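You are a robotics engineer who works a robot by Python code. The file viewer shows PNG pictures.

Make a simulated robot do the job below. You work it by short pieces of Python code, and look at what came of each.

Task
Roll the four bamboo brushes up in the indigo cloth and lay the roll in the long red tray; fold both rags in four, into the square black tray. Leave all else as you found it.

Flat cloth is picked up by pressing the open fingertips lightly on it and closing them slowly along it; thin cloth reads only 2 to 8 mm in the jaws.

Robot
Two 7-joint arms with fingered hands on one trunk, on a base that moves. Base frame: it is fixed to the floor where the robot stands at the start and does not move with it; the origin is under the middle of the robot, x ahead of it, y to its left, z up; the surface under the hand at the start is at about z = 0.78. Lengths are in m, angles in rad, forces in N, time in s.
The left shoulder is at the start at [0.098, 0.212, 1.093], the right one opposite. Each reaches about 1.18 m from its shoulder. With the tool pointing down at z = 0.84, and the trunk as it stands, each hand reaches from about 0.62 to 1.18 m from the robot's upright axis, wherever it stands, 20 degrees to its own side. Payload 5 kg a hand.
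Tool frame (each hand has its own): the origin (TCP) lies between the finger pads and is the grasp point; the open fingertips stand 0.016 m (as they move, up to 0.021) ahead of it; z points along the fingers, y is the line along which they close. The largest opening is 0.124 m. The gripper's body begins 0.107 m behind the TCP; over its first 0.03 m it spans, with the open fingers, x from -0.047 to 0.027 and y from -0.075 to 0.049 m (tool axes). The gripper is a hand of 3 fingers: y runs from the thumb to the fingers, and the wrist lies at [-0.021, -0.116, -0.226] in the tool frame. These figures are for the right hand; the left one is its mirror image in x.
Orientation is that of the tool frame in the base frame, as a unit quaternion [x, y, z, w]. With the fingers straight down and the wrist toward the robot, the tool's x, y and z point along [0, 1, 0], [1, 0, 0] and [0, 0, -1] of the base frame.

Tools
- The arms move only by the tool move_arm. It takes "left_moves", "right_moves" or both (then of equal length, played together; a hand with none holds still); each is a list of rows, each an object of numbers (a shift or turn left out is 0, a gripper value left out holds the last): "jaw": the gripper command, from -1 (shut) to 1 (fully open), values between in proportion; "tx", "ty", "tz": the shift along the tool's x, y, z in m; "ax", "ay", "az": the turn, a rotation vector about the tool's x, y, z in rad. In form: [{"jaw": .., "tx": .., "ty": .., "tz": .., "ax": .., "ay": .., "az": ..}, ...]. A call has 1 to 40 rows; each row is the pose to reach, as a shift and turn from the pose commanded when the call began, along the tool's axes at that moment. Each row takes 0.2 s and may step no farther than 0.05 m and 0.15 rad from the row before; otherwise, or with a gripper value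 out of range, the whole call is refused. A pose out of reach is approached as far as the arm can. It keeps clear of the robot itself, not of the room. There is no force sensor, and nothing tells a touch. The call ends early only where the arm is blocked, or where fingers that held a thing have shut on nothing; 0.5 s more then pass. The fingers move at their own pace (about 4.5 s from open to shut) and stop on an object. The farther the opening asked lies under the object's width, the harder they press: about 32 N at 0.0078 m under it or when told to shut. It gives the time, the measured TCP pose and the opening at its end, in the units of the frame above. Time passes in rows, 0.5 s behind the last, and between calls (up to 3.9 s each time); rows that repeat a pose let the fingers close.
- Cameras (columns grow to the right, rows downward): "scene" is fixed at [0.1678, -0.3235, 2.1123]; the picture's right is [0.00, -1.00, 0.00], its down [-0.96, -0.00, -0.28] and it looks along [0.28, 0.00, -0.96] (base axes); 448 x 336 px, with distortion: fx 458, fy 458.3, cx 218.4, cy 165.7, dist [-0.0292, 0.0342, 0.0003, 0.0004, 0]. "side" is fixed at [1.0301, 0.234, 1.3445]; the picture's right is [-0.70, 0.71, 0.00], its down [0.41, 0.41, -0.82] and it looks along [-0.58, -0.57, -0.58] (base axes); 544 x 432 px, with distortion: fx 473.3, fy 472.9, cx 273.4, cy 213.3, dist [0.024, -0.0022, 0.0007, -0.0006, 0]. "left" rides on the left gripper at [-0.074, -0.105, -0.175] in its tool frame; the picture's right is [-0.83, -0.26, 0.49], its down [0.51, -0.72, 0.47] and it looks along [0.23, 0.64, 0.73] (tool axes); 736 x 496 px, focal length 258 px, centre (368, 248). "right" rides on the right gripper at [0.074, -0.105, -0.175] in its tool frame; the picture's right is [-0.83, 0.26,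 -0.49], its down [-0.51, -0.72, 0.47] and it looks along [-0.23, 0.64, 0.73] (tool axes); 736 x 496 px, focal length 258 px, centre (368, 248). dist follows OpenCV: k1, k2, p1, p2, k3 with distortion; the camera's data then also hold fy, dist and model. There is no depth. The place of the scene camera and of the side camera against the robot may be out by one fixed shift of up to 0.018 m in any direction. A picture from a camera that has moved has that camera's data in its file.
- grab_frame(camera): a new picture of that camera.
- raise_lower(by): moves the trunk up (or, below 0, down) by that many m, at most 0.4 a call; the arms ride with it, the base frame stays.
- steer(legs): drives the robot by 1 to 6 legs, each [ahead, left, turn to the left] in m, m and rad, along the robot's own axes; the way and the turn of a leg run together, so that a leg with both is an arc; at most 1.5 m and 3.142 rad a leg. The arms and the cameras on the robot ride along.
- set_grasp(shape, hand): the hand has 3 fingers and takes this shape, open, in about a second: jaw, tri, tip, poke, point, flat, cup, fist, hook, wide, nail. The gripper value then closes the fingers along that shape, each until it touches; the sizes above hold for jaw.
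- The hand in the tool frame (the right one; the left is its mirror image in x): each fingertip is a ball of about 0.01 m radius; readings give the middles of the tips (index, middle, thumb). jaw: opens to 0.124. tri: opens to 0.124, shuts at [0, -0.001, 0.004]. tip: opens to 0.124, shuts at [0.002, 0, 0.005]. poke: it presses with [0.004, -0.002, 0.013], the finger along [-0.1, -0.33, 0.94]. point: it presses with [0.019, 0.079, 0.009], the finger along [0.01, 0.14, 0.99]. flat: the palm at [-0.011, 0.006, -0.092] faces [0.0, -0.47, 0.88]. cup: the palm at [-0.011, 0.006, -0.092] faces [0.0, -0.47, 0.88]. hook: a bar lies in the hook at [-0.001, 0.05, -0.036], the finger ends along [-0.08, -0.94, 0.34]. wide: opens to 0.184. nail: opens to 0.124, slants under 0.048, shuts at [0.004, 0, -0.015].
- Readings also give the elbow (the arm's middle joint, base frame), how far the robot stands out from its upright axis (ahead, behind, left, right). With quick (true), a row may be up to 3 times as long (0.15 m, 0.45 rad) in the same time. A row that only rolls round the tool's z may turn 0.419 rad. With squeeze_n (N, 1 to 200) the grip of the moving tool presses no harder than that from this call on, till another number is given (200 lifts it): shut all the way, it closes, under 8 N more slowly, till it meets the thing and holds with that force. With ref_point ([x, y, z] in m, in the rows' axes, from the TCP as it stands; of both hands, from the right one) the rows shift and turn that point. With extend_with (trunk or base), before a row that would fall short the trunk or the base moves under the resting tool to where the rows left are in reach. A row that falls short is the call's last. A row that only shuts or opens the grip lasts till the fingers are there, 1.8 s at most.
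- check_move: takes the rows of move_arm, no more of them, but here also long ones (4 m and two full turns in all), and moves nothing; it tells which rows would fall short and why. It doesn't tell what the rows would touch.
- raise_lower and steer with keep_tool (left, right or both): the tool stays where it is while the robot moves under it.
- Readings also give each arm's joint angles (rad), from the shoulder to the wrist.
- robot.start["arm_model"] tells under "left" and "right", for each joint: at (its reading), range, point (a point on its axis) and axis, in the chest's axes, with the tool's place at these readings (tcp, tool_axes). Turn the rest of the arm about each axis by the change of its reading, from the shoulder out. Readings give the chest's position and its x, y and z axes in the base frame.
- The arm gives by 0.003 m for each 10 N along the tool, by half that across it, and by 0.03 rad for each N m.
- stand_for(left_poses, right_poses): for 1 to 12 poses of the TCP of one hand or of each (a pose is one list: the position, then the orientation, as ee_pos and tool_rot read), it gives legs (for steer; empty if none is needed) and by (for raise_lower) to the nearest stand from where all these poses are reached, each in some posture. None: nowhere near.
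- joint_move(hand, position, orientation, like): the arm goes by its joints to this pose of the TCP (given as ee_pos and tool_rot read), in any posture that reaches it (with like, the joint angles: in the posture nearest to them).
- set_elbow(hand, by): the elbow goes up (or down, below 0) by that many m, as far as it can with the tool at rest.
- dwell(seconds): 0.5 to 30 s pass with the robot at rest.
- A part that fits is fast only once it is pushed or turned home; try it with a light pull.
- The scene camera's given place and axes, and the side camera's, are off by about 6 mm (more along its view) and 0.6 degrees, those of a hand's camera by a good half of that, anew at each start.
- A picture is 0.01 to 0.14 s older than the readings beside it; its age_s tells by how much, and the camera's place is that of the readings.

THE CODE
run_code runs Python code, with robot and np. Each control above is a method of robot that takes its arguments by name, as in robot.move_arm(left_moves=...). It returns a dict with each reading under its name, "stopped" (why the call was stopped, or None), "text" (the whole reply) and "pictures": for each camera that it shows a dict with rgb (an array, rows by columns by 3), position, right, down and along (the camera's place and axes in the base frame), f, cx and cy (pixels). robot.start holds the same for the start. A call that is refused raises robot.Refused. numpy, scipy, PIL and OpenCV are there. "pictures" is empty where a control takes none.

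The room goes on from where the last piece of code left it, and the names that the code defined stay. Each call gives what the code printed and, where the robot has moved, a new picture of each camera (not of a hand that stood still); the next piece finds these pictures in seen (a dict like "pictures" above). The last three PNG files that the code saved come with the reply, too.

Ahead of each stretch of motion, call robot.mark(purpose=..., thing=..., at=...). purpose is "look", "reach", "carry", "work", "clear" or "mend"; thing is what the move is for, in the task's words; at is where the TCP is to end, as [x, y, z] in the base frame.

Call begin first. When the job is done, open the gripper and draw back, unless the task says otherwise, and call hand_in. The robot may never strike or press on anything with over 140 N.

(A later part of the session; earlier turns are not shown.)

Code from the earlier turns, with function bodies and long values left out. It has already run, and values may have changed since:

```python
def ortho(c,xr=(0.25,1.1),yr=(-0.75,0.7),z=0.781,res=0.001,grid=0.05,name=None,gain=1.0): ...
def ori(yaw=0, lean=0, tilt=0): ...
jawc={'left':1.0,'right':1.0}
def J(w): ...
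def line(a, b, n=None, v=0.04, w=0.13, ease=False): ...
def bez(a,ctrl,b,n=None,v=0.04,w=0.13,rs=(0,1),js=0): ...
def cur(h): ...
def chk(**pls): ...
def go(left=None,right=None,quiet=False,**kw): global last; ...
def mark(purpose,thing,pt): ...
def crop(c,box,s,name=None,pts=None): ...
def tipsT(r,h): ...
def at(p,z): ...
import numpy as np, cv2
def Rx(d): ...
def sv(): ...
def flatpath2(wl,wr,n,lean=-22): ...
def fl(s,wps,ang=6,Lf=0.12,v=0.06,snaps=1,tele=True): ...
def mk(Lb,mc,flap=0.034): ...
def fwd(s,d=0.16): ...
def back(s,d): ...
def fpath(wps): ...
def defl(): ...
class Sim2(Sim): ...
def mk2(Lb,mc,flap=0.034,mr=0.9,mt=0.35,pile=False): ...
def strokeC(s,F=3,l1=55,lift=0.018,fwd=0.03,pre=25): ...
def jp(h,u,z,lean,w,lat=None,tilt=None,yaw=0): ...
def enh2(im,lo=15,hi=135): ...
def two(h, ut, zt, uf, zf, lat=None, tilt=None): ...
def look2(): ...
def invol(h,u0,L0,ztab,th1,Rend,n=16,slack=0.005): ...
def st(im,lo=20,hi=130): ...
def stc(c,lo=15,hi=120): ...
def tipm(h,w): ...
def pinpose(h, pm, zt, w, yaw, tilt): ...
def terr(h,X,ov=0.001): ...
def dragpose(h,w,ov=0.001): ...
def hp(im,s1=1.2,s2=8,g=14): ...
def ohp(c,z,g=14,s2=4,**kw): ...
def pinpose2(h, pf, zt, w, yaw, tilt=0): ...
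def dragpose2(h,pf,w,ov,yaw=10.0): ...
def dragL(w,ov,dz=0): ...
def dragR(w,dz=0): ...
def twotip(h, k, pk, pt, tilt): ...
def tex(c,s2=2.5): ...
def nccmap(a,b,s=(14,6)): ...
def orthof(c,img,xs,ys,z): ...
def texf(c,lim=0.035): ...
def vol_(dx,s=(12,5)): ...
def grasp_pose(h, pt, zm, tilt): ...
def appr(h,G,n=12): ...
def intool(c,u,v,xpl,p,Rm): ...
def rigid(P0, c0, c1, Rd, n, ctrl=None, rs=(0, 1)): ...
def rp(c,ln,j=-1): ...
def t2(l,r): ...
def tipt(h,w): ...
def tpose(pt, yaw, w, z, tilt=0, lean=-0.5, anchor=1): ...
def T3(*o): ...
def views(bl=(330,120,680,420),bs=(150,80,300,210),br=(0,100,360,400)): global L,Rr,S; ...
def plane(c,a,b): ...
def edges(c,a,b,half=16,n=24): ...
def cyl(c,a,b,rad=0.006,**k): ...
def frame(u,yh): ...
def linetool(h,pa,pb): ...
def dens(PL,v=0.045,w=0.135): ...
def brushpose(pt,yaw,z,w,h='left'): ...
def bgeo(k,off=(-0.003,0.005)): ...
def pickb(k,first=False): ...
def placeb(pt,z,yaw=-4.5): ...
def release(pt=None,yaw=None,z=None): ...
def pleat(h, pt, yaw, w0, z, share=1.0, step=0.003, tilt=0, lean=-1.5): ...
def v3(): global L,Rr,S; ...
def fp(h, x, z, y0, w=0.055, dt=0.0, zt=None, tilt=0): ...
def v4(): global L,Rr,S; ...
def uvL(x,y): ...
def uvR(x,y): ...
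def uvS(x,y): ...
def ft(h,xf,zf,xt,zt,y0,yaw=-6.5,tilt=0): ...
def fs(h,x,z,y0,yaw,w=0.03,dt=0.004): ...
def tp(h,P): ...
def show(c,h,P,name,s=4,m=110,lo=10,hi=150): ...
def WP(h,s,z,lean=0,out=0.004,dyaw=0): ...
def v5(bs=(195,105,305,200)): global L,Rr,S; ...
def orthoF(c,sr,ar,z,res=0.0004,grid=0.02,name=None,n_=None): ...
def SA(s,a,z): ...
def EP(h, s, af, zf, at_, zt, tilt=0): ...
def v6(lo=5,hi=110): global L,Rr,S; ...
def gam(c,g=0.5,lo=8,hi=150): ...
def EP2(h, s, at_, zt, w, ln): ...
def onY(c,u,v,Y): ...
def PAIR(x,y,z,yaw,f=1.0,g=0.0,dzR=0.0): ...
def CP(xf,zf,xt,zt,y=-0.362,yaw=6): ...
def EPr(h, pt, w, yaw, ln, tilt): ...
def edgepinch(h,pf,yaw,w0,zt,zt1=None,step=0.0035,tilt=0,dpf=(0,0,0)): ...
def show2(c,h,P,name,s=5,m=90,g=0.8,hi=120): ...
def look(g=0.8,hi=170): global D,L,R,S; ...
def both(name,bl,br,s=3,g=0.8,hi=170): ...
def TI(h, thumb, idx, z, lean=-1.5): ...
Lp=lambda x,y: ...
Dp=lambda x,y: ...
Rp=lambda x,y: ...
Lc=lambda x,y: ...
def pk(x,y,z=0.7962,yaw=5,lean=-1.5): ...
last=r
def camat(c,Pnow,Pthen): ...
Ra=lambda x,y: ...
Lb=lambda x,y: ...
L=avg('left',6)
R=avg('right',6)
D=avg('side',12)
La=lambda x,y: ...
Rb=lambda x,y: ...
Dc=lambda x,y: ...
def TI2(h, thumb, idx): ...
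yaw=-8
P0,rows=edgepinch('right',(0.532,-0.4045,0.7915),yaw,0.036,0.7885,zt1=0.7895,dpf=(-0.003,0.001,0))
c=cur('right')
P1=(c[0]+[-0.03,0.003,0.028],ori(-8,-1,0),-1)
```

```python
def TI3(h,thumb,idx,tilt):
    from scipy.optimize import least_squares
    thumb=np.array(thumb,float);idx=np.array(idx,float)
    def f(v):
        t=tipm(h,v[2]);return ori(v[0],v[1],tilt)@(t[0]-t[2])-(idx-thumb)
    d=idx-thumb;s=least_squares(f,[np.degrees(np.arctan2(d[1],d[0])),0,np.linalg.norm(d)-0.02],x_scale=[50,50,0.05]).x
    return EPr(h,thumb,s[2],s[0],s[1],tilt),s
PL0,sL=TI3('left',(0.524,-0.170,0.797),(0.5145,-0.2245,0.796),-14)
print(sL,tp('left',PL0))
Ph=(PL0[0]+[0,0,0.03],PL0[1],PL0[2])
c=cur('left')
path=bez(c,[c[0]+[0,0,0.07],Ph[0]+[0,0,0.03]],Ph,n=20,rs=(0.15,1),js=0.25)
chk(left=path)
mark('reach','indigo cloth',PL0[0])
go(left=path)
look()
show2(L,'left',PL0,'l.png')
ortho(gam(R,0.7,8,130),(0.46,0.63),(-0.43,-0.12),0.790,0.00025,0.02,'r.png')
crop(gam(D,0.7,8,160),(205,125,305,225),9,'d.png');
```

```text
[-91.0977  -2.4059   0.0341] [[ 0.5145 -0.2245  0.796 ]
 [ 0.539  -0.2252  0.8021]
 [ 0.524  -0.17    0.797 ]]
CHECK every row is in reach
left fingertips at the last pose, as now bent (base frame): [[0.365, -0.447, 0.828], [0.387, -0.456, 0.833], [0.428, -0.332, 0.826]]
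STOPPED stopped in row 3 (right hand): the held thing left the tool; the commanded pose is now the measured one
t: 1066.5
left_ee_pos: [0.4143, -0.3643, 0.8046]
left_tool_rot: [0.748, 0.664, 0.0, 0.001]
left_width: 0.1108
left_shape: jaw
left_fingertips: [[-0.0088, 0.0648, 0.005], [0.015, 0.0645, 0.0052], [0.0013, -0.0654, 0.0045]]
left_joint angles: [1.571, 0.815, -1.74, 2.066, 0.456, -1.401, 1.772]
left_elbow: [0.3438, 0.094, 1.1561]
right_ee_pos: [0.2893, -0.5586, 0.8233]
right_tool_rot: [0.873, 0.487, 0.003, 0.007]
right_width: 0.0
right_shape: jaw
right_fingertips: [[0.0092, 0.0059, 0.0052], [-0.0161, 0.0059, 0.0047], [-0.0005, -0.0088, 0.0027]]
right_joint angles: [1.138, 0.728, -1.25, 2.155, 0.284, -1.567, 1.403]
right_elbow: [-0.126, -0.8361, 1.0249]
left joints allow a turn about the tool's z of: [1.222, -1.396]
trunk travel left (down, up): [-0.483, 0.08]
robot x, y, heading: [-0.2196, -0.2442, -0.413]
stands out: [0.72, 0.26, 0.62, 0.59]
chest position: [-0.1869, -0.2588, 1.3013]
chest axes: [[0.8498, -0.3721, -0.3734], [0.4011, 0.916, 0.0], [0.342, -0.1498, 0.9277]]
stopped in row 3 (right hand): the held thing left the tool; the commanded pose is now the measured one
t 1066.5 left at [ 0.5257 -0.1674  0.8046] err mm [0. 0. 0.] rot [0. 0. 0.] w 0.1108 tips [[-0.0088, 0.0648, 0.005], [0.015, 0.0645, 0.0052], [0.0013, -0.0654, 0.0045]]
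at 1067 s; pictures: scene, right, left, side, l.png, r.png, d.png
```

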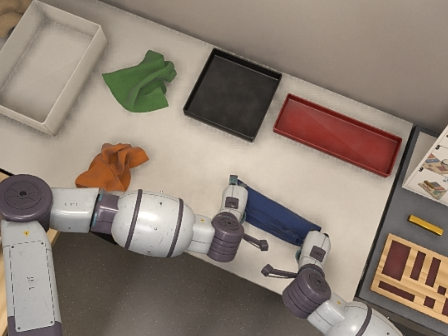

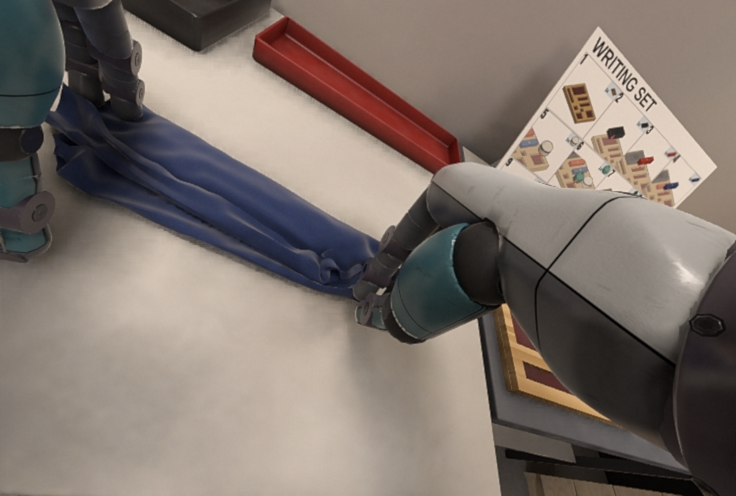

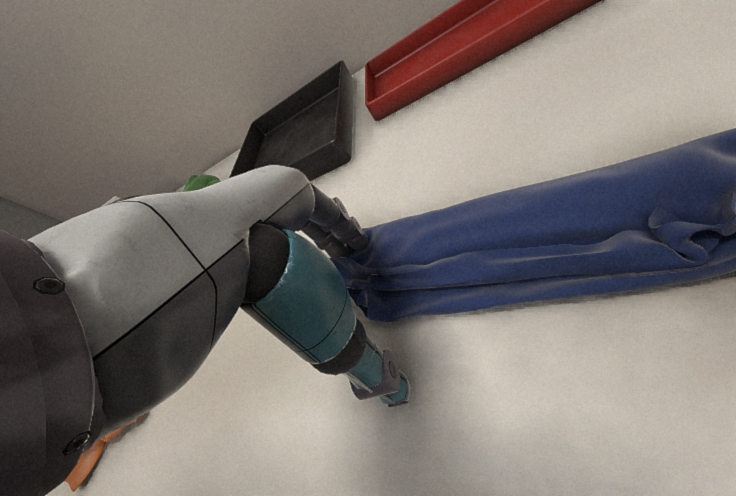

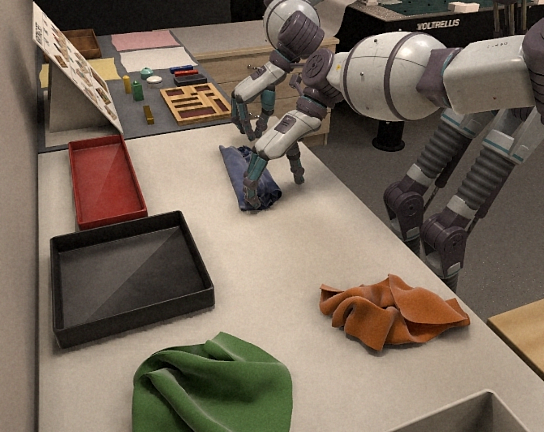

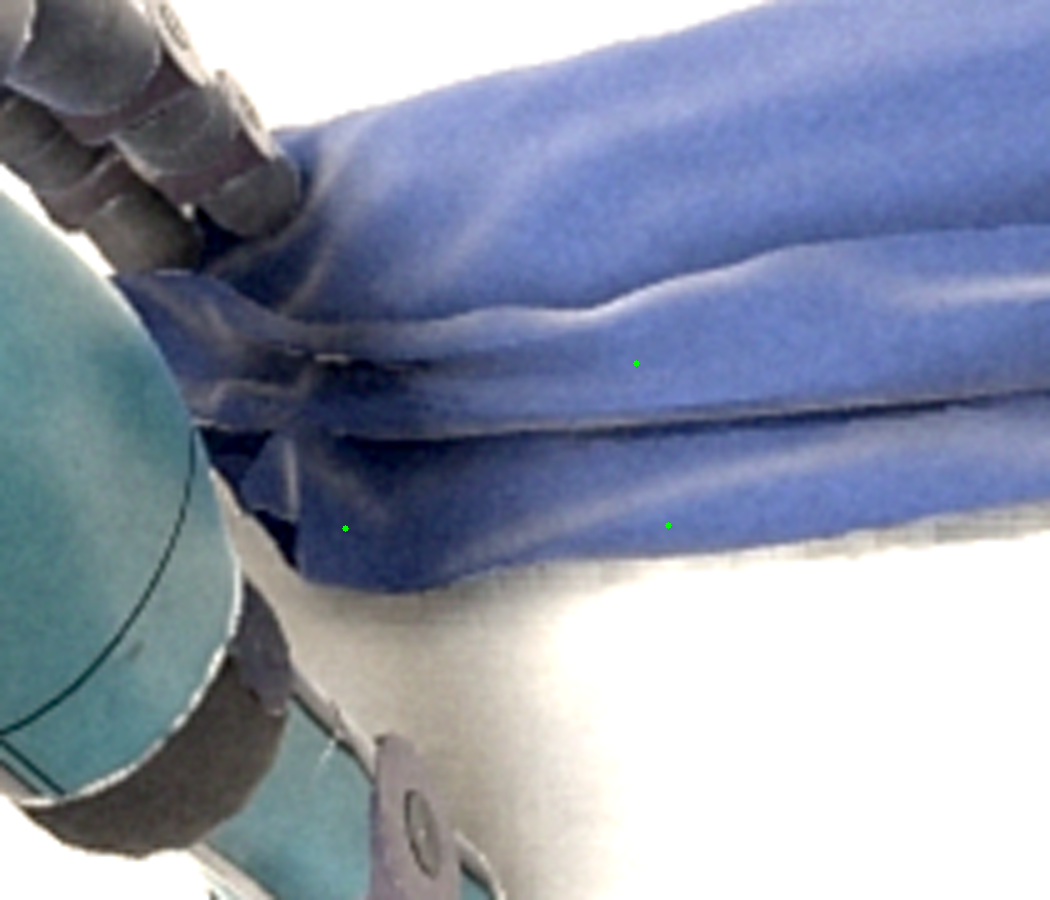

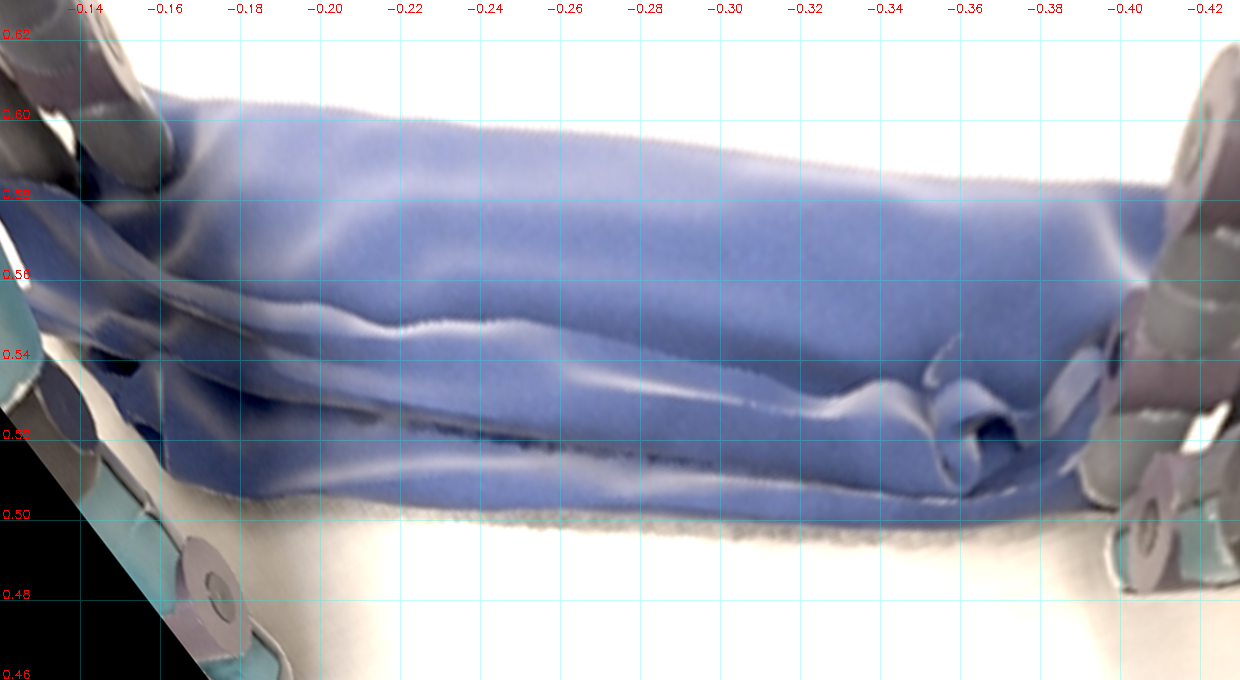

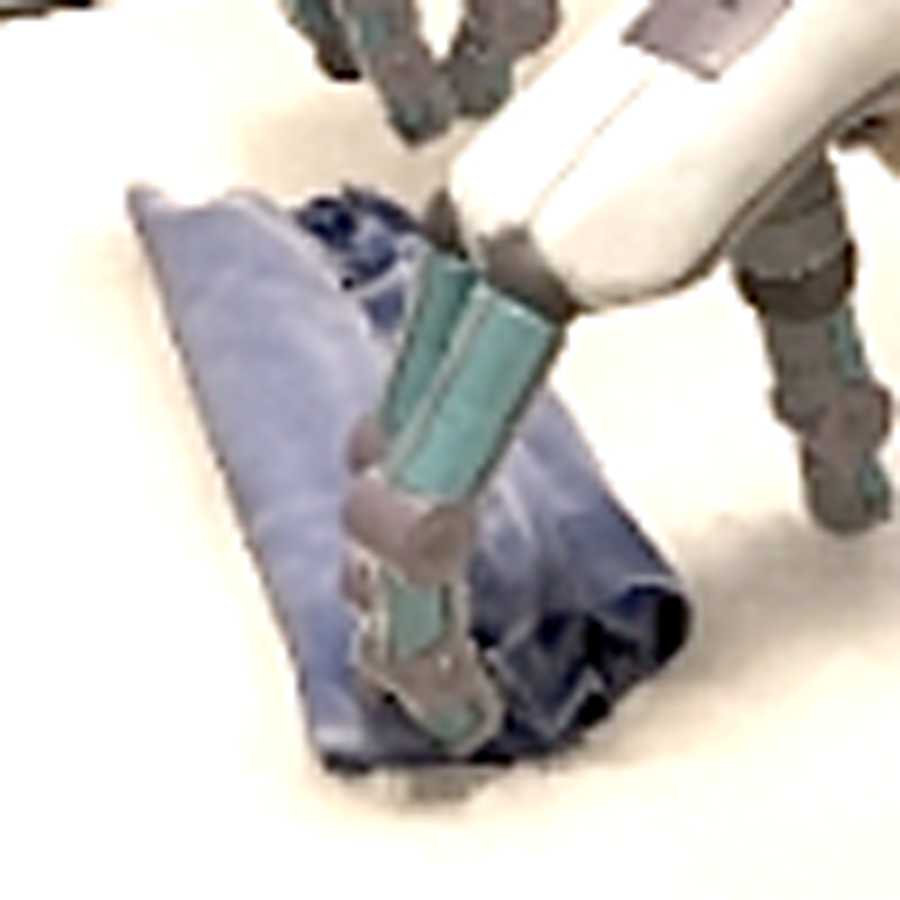

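```python
jawc['left']=J(0.11)
PL0,sL=TI3('left',(0.5255,-0.170,0.797),(0.5165,-0.2245,0.796),-14)
Ph=(PL0[0]+[0,0,0.03],PL0[1],PL0[2])
c=cur('left')
path=bez(c,[c[0]+[0,0,0.06],Ph[0]+[0,0,0.03]],Ph,n=20,rs=(0.13,1),js=0.22)
cr=cur('right');Pr=(np.array([0.495,-0.41,0.84]),cr[1],J(0.034))
go(left=path,right=line(cr,Pr,n=8,ease=True))
look()
show2(L,'left',PL0,'l.png')
ortho(gam(R,0.7,8,130),(0.46,0.63),(-0.43,-0.12),0.790,0.00025,0.02,'r.png')
crop(gam(D,0.7,8,160),(205,125,305,225),9,'d.png');
```

```text
t 1071.5 left at [ 0.524  -0.1982  0.8326] err mm [-0.3 -0.3  0.7] rot [ 0.002 -0.     0.002] w 0.0342 tips [[-0.0079, 0.027, 0.0048], [0.0151, 0.0261, 0.0047], [0.0003, -0.0283, 0.0029]]
t 1071.5 right at [ 0.4952 -0.4102  0.8404] err mm [ 0.2 -0.2  0.4] rot [-0.001  0.002 -0.   ] w 0.0348 tips [[0.0074, 0.0276, 0.0053], [-0.0142, 0.0276, 0.0052], [-0.0001, -0.0286, 0.0022]]
at 1072 s; pictures: scene, right, left, side, l.png, r.png, d.png
```

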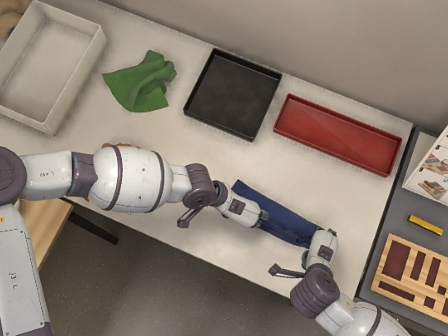

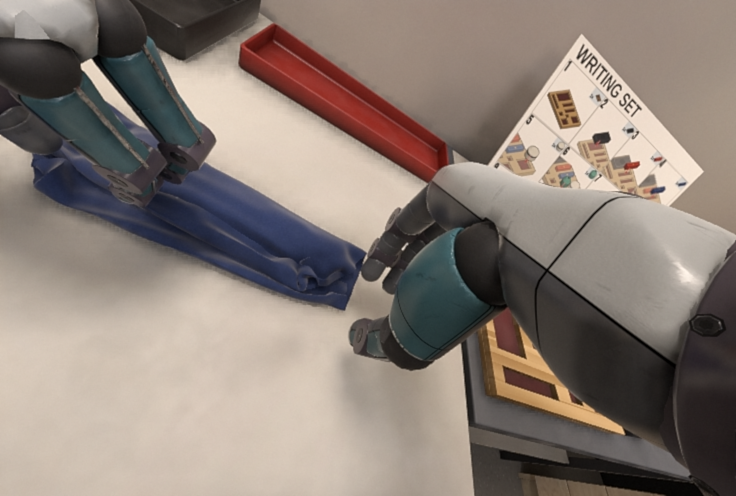

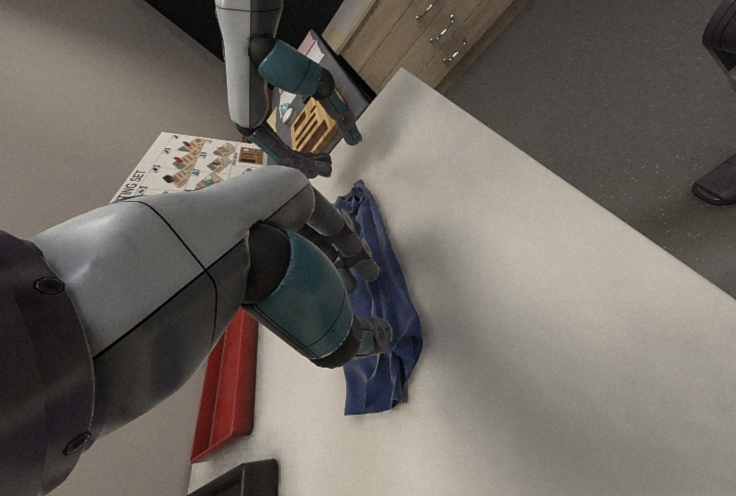

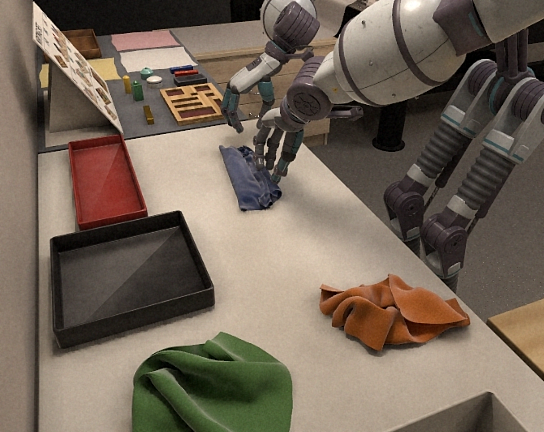

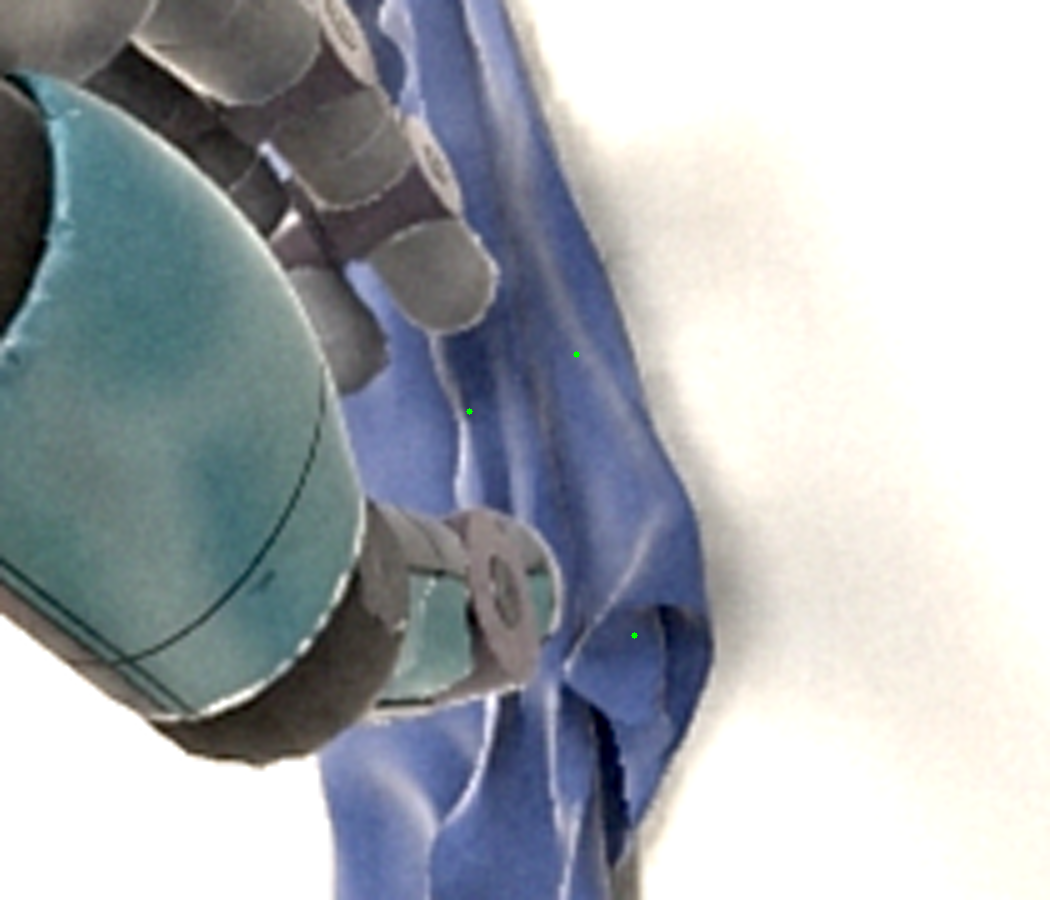

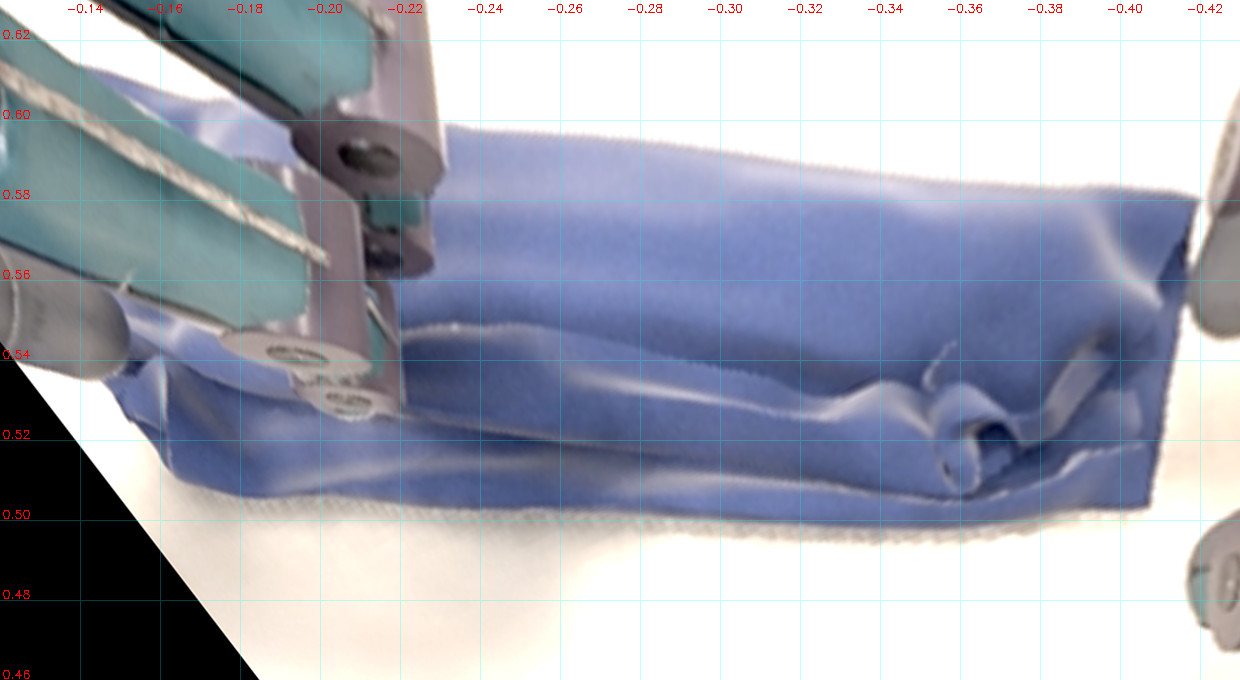

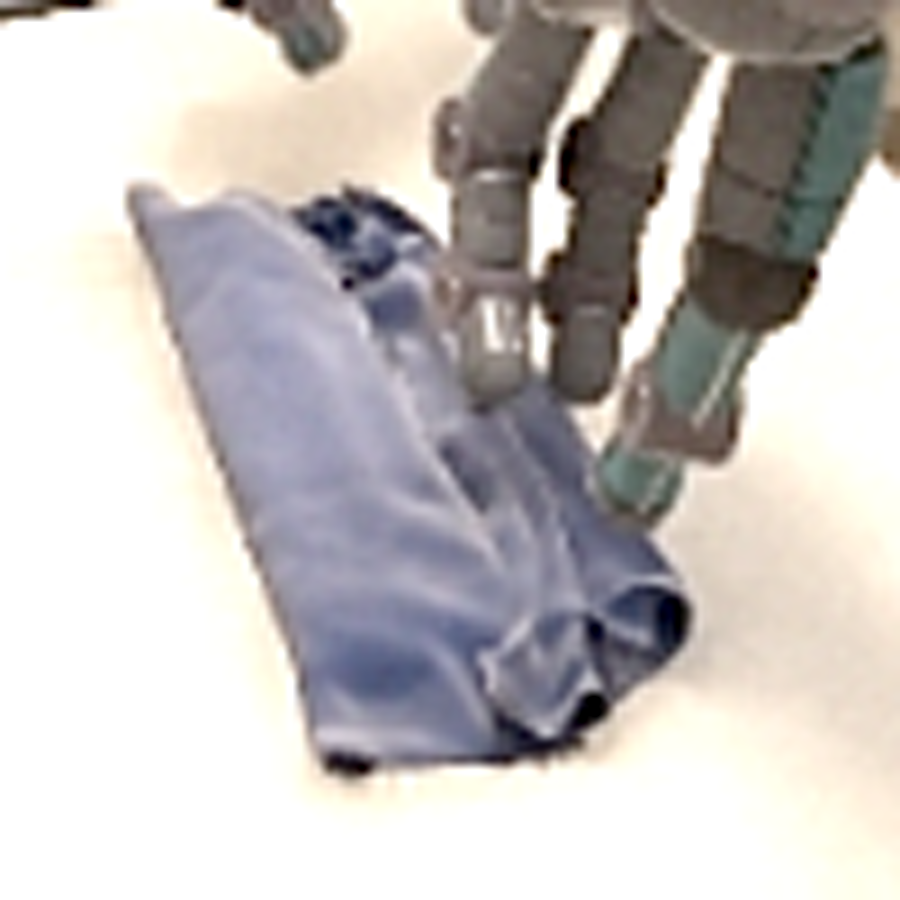

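```python
def pleat2(P0,share=0.0,step=0.003,dz=0.0):
    p,Rm,j=P0;w0=(j+1)/2*0.124;yv=at(Rm[:,1],0);yv/=np.linalg.norm(yv);n=int(np.ceil(w0/step));out=[]
    for i in range(1,n+1):
        w=w0*(1-i/n);out.append((p-yv*(w0-w)/2*(2*share-1)+[0,0,dz*i/n],Rm,J(w) if i<n else -1))
    return out
PL0,sL=TI3('left',(0.5245,-0.175,0.7965),(0.5165,-0.2315,0.7955),-14)
print(sL)
mark('reach','indigo cloth',PL0[0])
go(left=line(cur('left'),PL0,n=5,ease=True))
look()
crop(gam(L,0.7,8,110),(290,230,450,390),6,'l0.png')
rows=pleat2(PL0,0.15)
go(left=rows+[rows[-1]]*2,squeeze_n=25)
look()
crop(gam(L,0.7,8,110),(290,230,450,390),6,'l.png')
crop(gam(D,0.7,8,160),(205,125,305,225),9,'d.png');
```

```text
[-89.5431  -2.3465   0.0358]
t 1073.0 left at [ 0.5234 -0.2038  0.8018] err mm [-0.4 -0.   0.4] rot [ 0.001 -0.001 -0.002] w 0.0359 tips [[-0.0079, 0.027, 0.0048], [0.0147, 0.0273, 0.0048], [0.0004, -0.0291, 0.0027]]
t 1077.1 left at [ 0.5241 -0.2162  0.8018] err mm [0.2 0.1 0.4] rot [0.001 0.001 0.001] w 0.0017 tips [[-0.0088, 0.0091, 0.004], [0.0164, 0.006, 0.0014], [0.0003, -0.0015, 0.0002]]
at 1077 s; pictures: scene, left, side, l0.png, l.png, d.png
```

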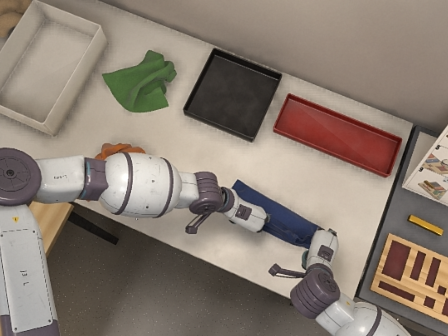

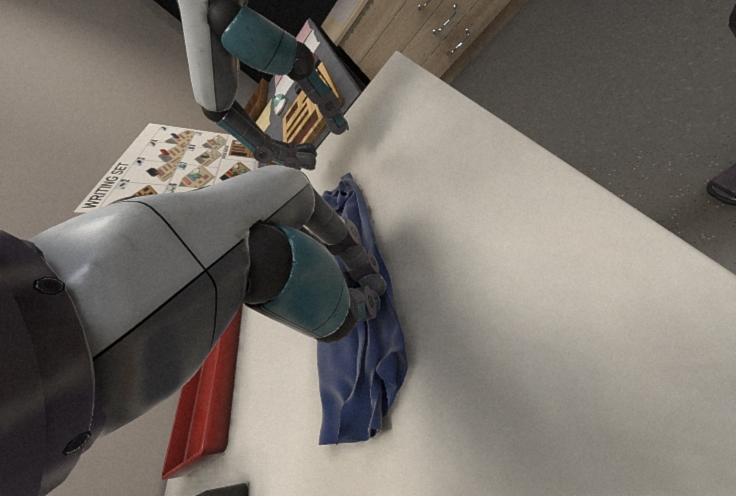

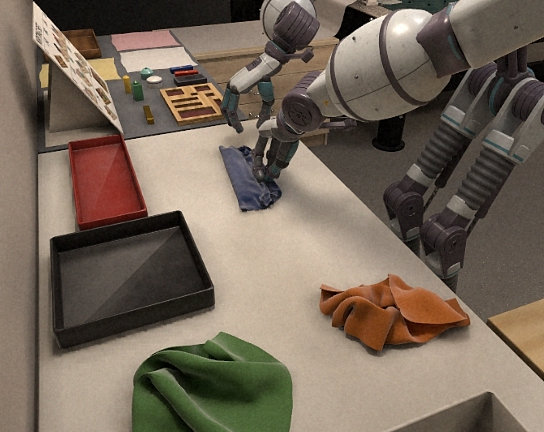

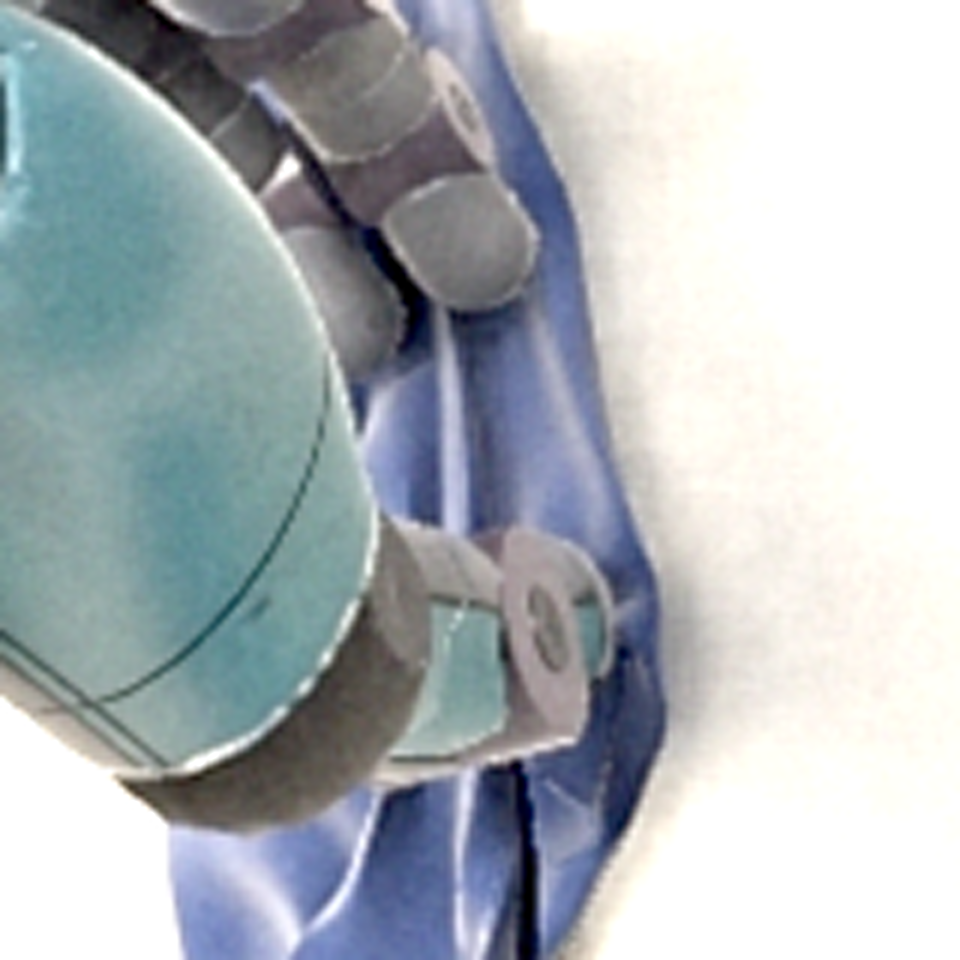

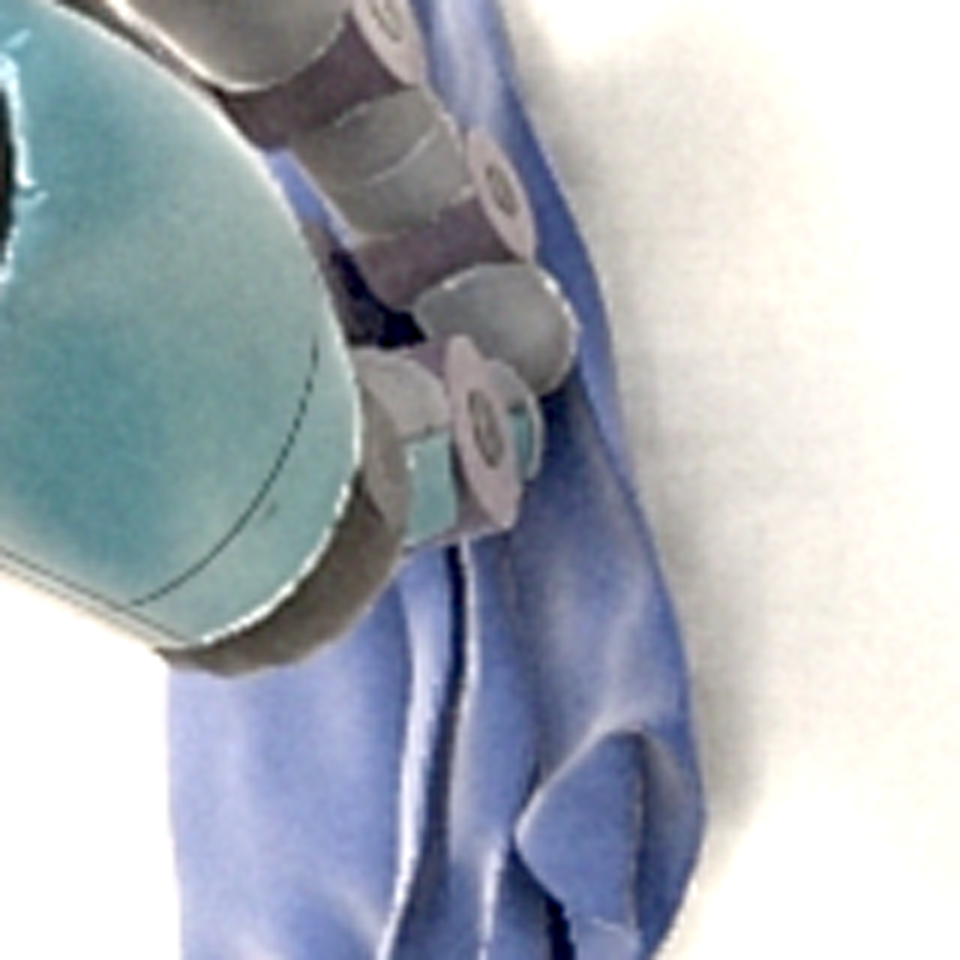

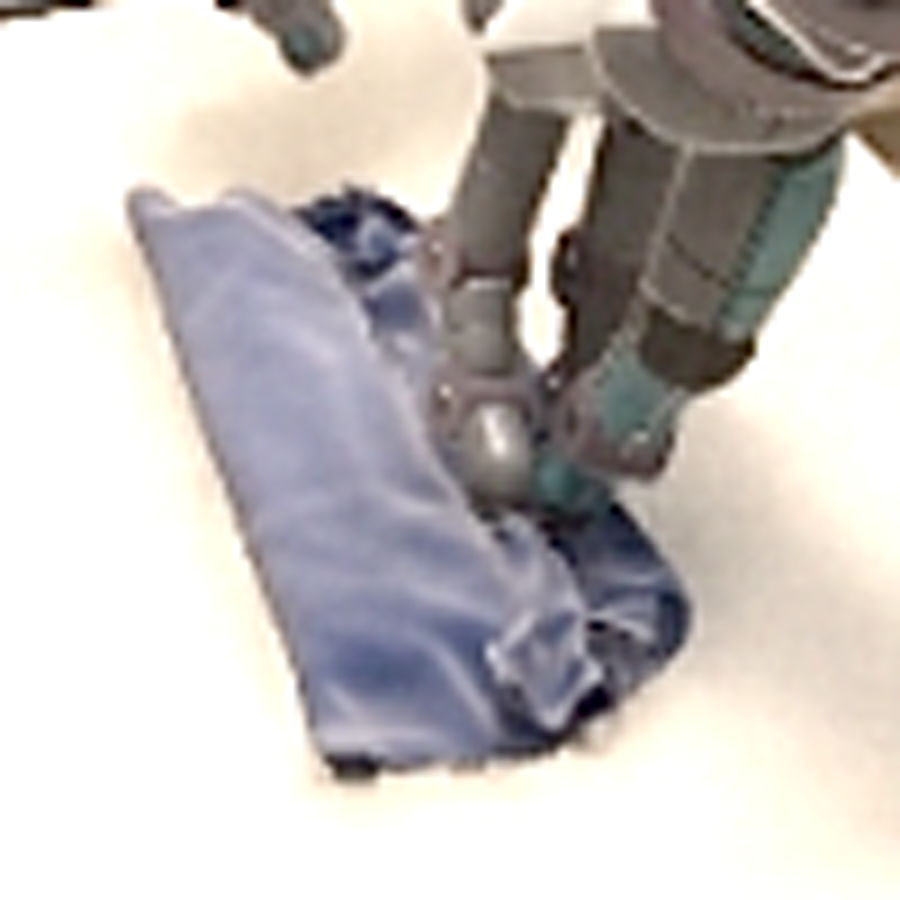

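```python
PL0,sL=TI3('left',(0.5235,-0.176,0.7918),(0.5165,-0.2325,0.7922),-18)
print(sL,tp('left',PL0))
c=cur('left')
Pu=(PL0[0]+[0,0,0.016],PL0[1],PL0[2])
Pm=(c[0]+[0,0,0.012],c[1],J(0.012))
mark('mend','indigo cloth',PL0[0])
go(left=[(c[0],c[1],J(0.008)),Pm]+line(Pm,Pu,n=5)+line(Pu,PL0,n=4,ease=True))
print(tipsT(last,'left'))
rows=pleat2(PL0,0.3)
go(left=rows[:7])
look()
crop(gam(L,0.7,8,110),(290,230,450,390),6,'l.png')
crop(gam(D,0.7,8,160),(205,125,305,225),9,'d.png');
```

```text
[-88.7822  -4.3659   0.0357] [[ 0.5165 -0.2325  0.7922]
 [ 0.5406 -0.2319  0.8   ]
 [ 0.5235 -0.176   0.7918]]
t 1080.2 left at [ 0.5223 -0.2042  0.8009] err mm [-0.6  0.3  3.3] rot [0.002 0.001 0.003] w 0.0357 tips [[-0.0072, 0.0271, 0.0043], [0.015, 0.0282, 0.0052], [0.001, -0.0278, 0.0031]]
[[ 0.5174 -0.2319  0.7966]
 [ 0.5388 -0.232   0.8027]
 [ 0.5235 -0.1767  0.7962]]
t 1083.8 left at [ 0.5224 -0.2086  0.7989] err mm [-0.6  0.1  1.3] rot [-0.004  0.001 -0.   ] w 0.0116 tips [[-0.0077, 0.0096, 0.0028], [0.0147, 0.0129, 0.0033], [-0.0015, -0.0084, 0.0012]]
at 1084 s; pictures: scene, left, side, l.png, d.png
```

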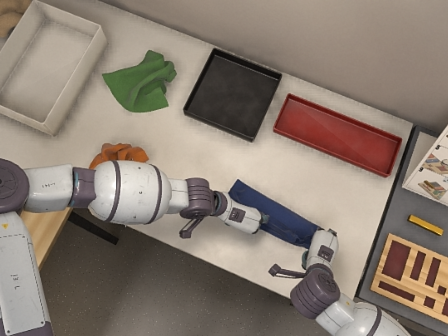

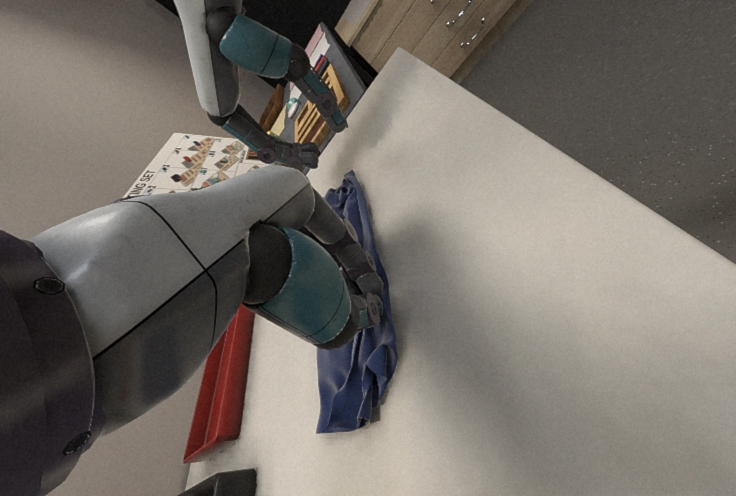

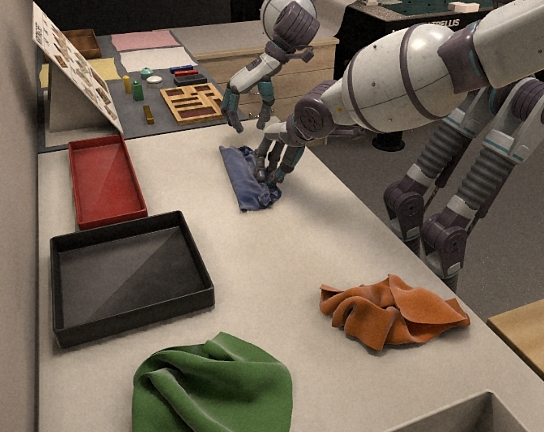

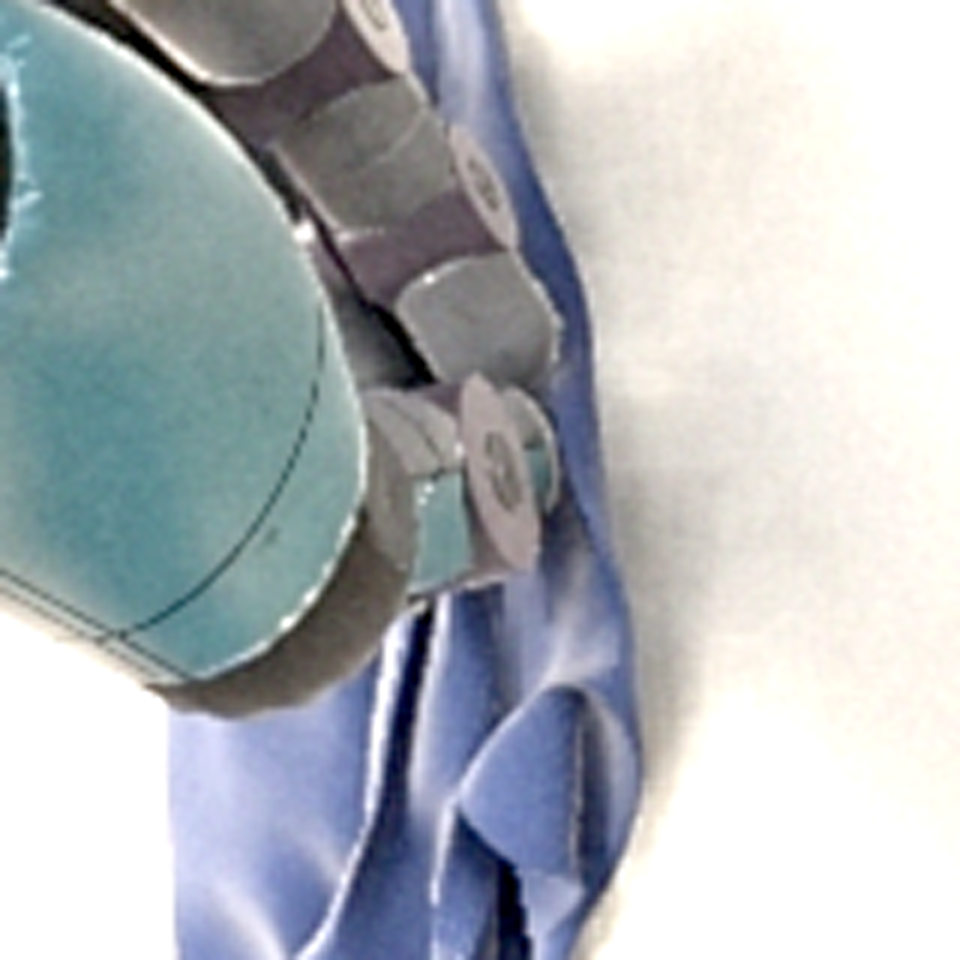

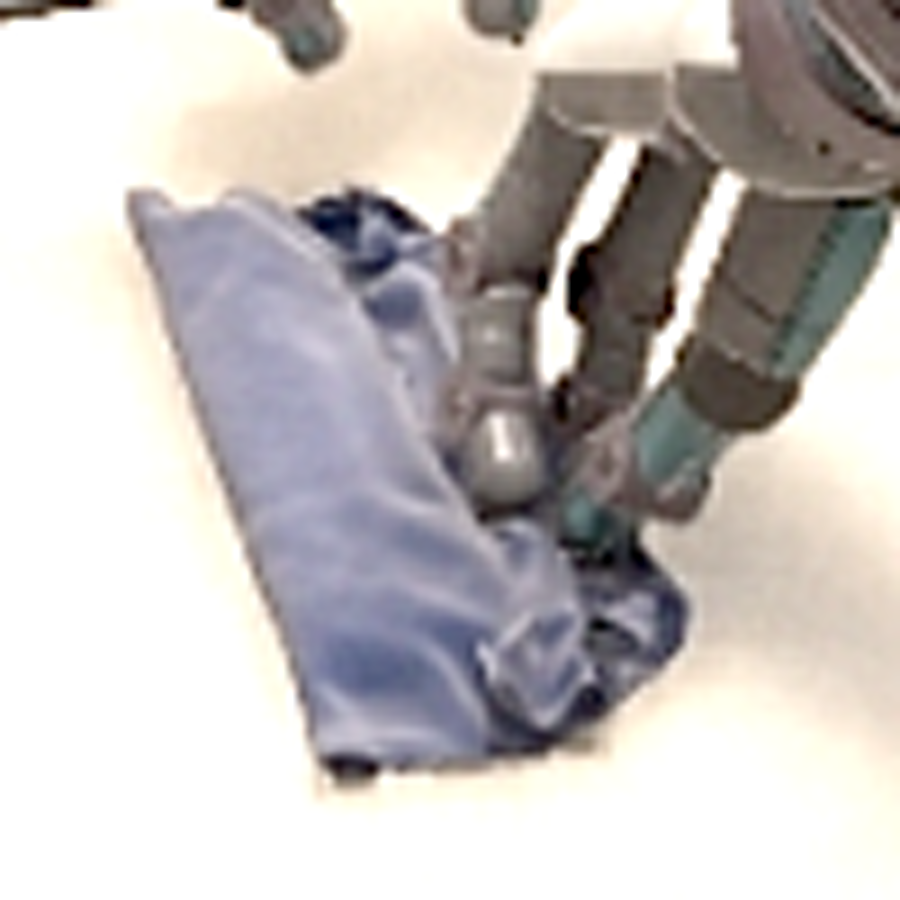

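```python
PL0,sL=TI3('left',(0.523,-0.149,0.7962),(0.5165,-0.213,0.7958),-24)
print(sL,tp('left',PL0))
c=cur('left')
Pm=(c[0]+[0,0,0.016],c[1],J(0.014))
Pu=(PL0[0]+[0,0,0.02],PL0[1],PL0[2])
mark('mend','indigo cloth',PL0[0])
go(left=line(c,Pm,n=2)+line(Pm,Pu,n=6)+line(Pu,PL0,n=4,ease=True))
print(tipsT(last,'left'))
look()
crop(gam(L,0.7,8,110),(290,230,450,390),6,'l.png')
crop(gam(R,0.7,8,110),(0,100,200,260),5,'r.png')
crop(gam(D,0.7,8,160),(215,135,315,235),9,'d.png');
```

```text
[-88.9098  -3.9476   0.0432] [[ 0.5165 -0.213   0.7958]
 [ 0.5396 -0.2124  0.8061]
 [ 0.523  -0.149   0.7962]]
t 1086.6 left at [ 0.5219 -0.181   0.802 ] err mm [-0.1  0.3  0.1] rot [ 0.     0.    -0.003] w 0.0419 tips [[-0.0087, 0.031, 0.0053], [0.0158, 0.0311, 0.0048], [-0.0005, -0.0322, 0.0037]]
[[ 0.5166 -0.2126  0.7958]
 [ 0.5388 -0.2117  0.8062]
 [ 0.5225 -0.1491  0.7962]]
at 1087 s; pictures: scene, left, side, l.png, r.png, d.png
```

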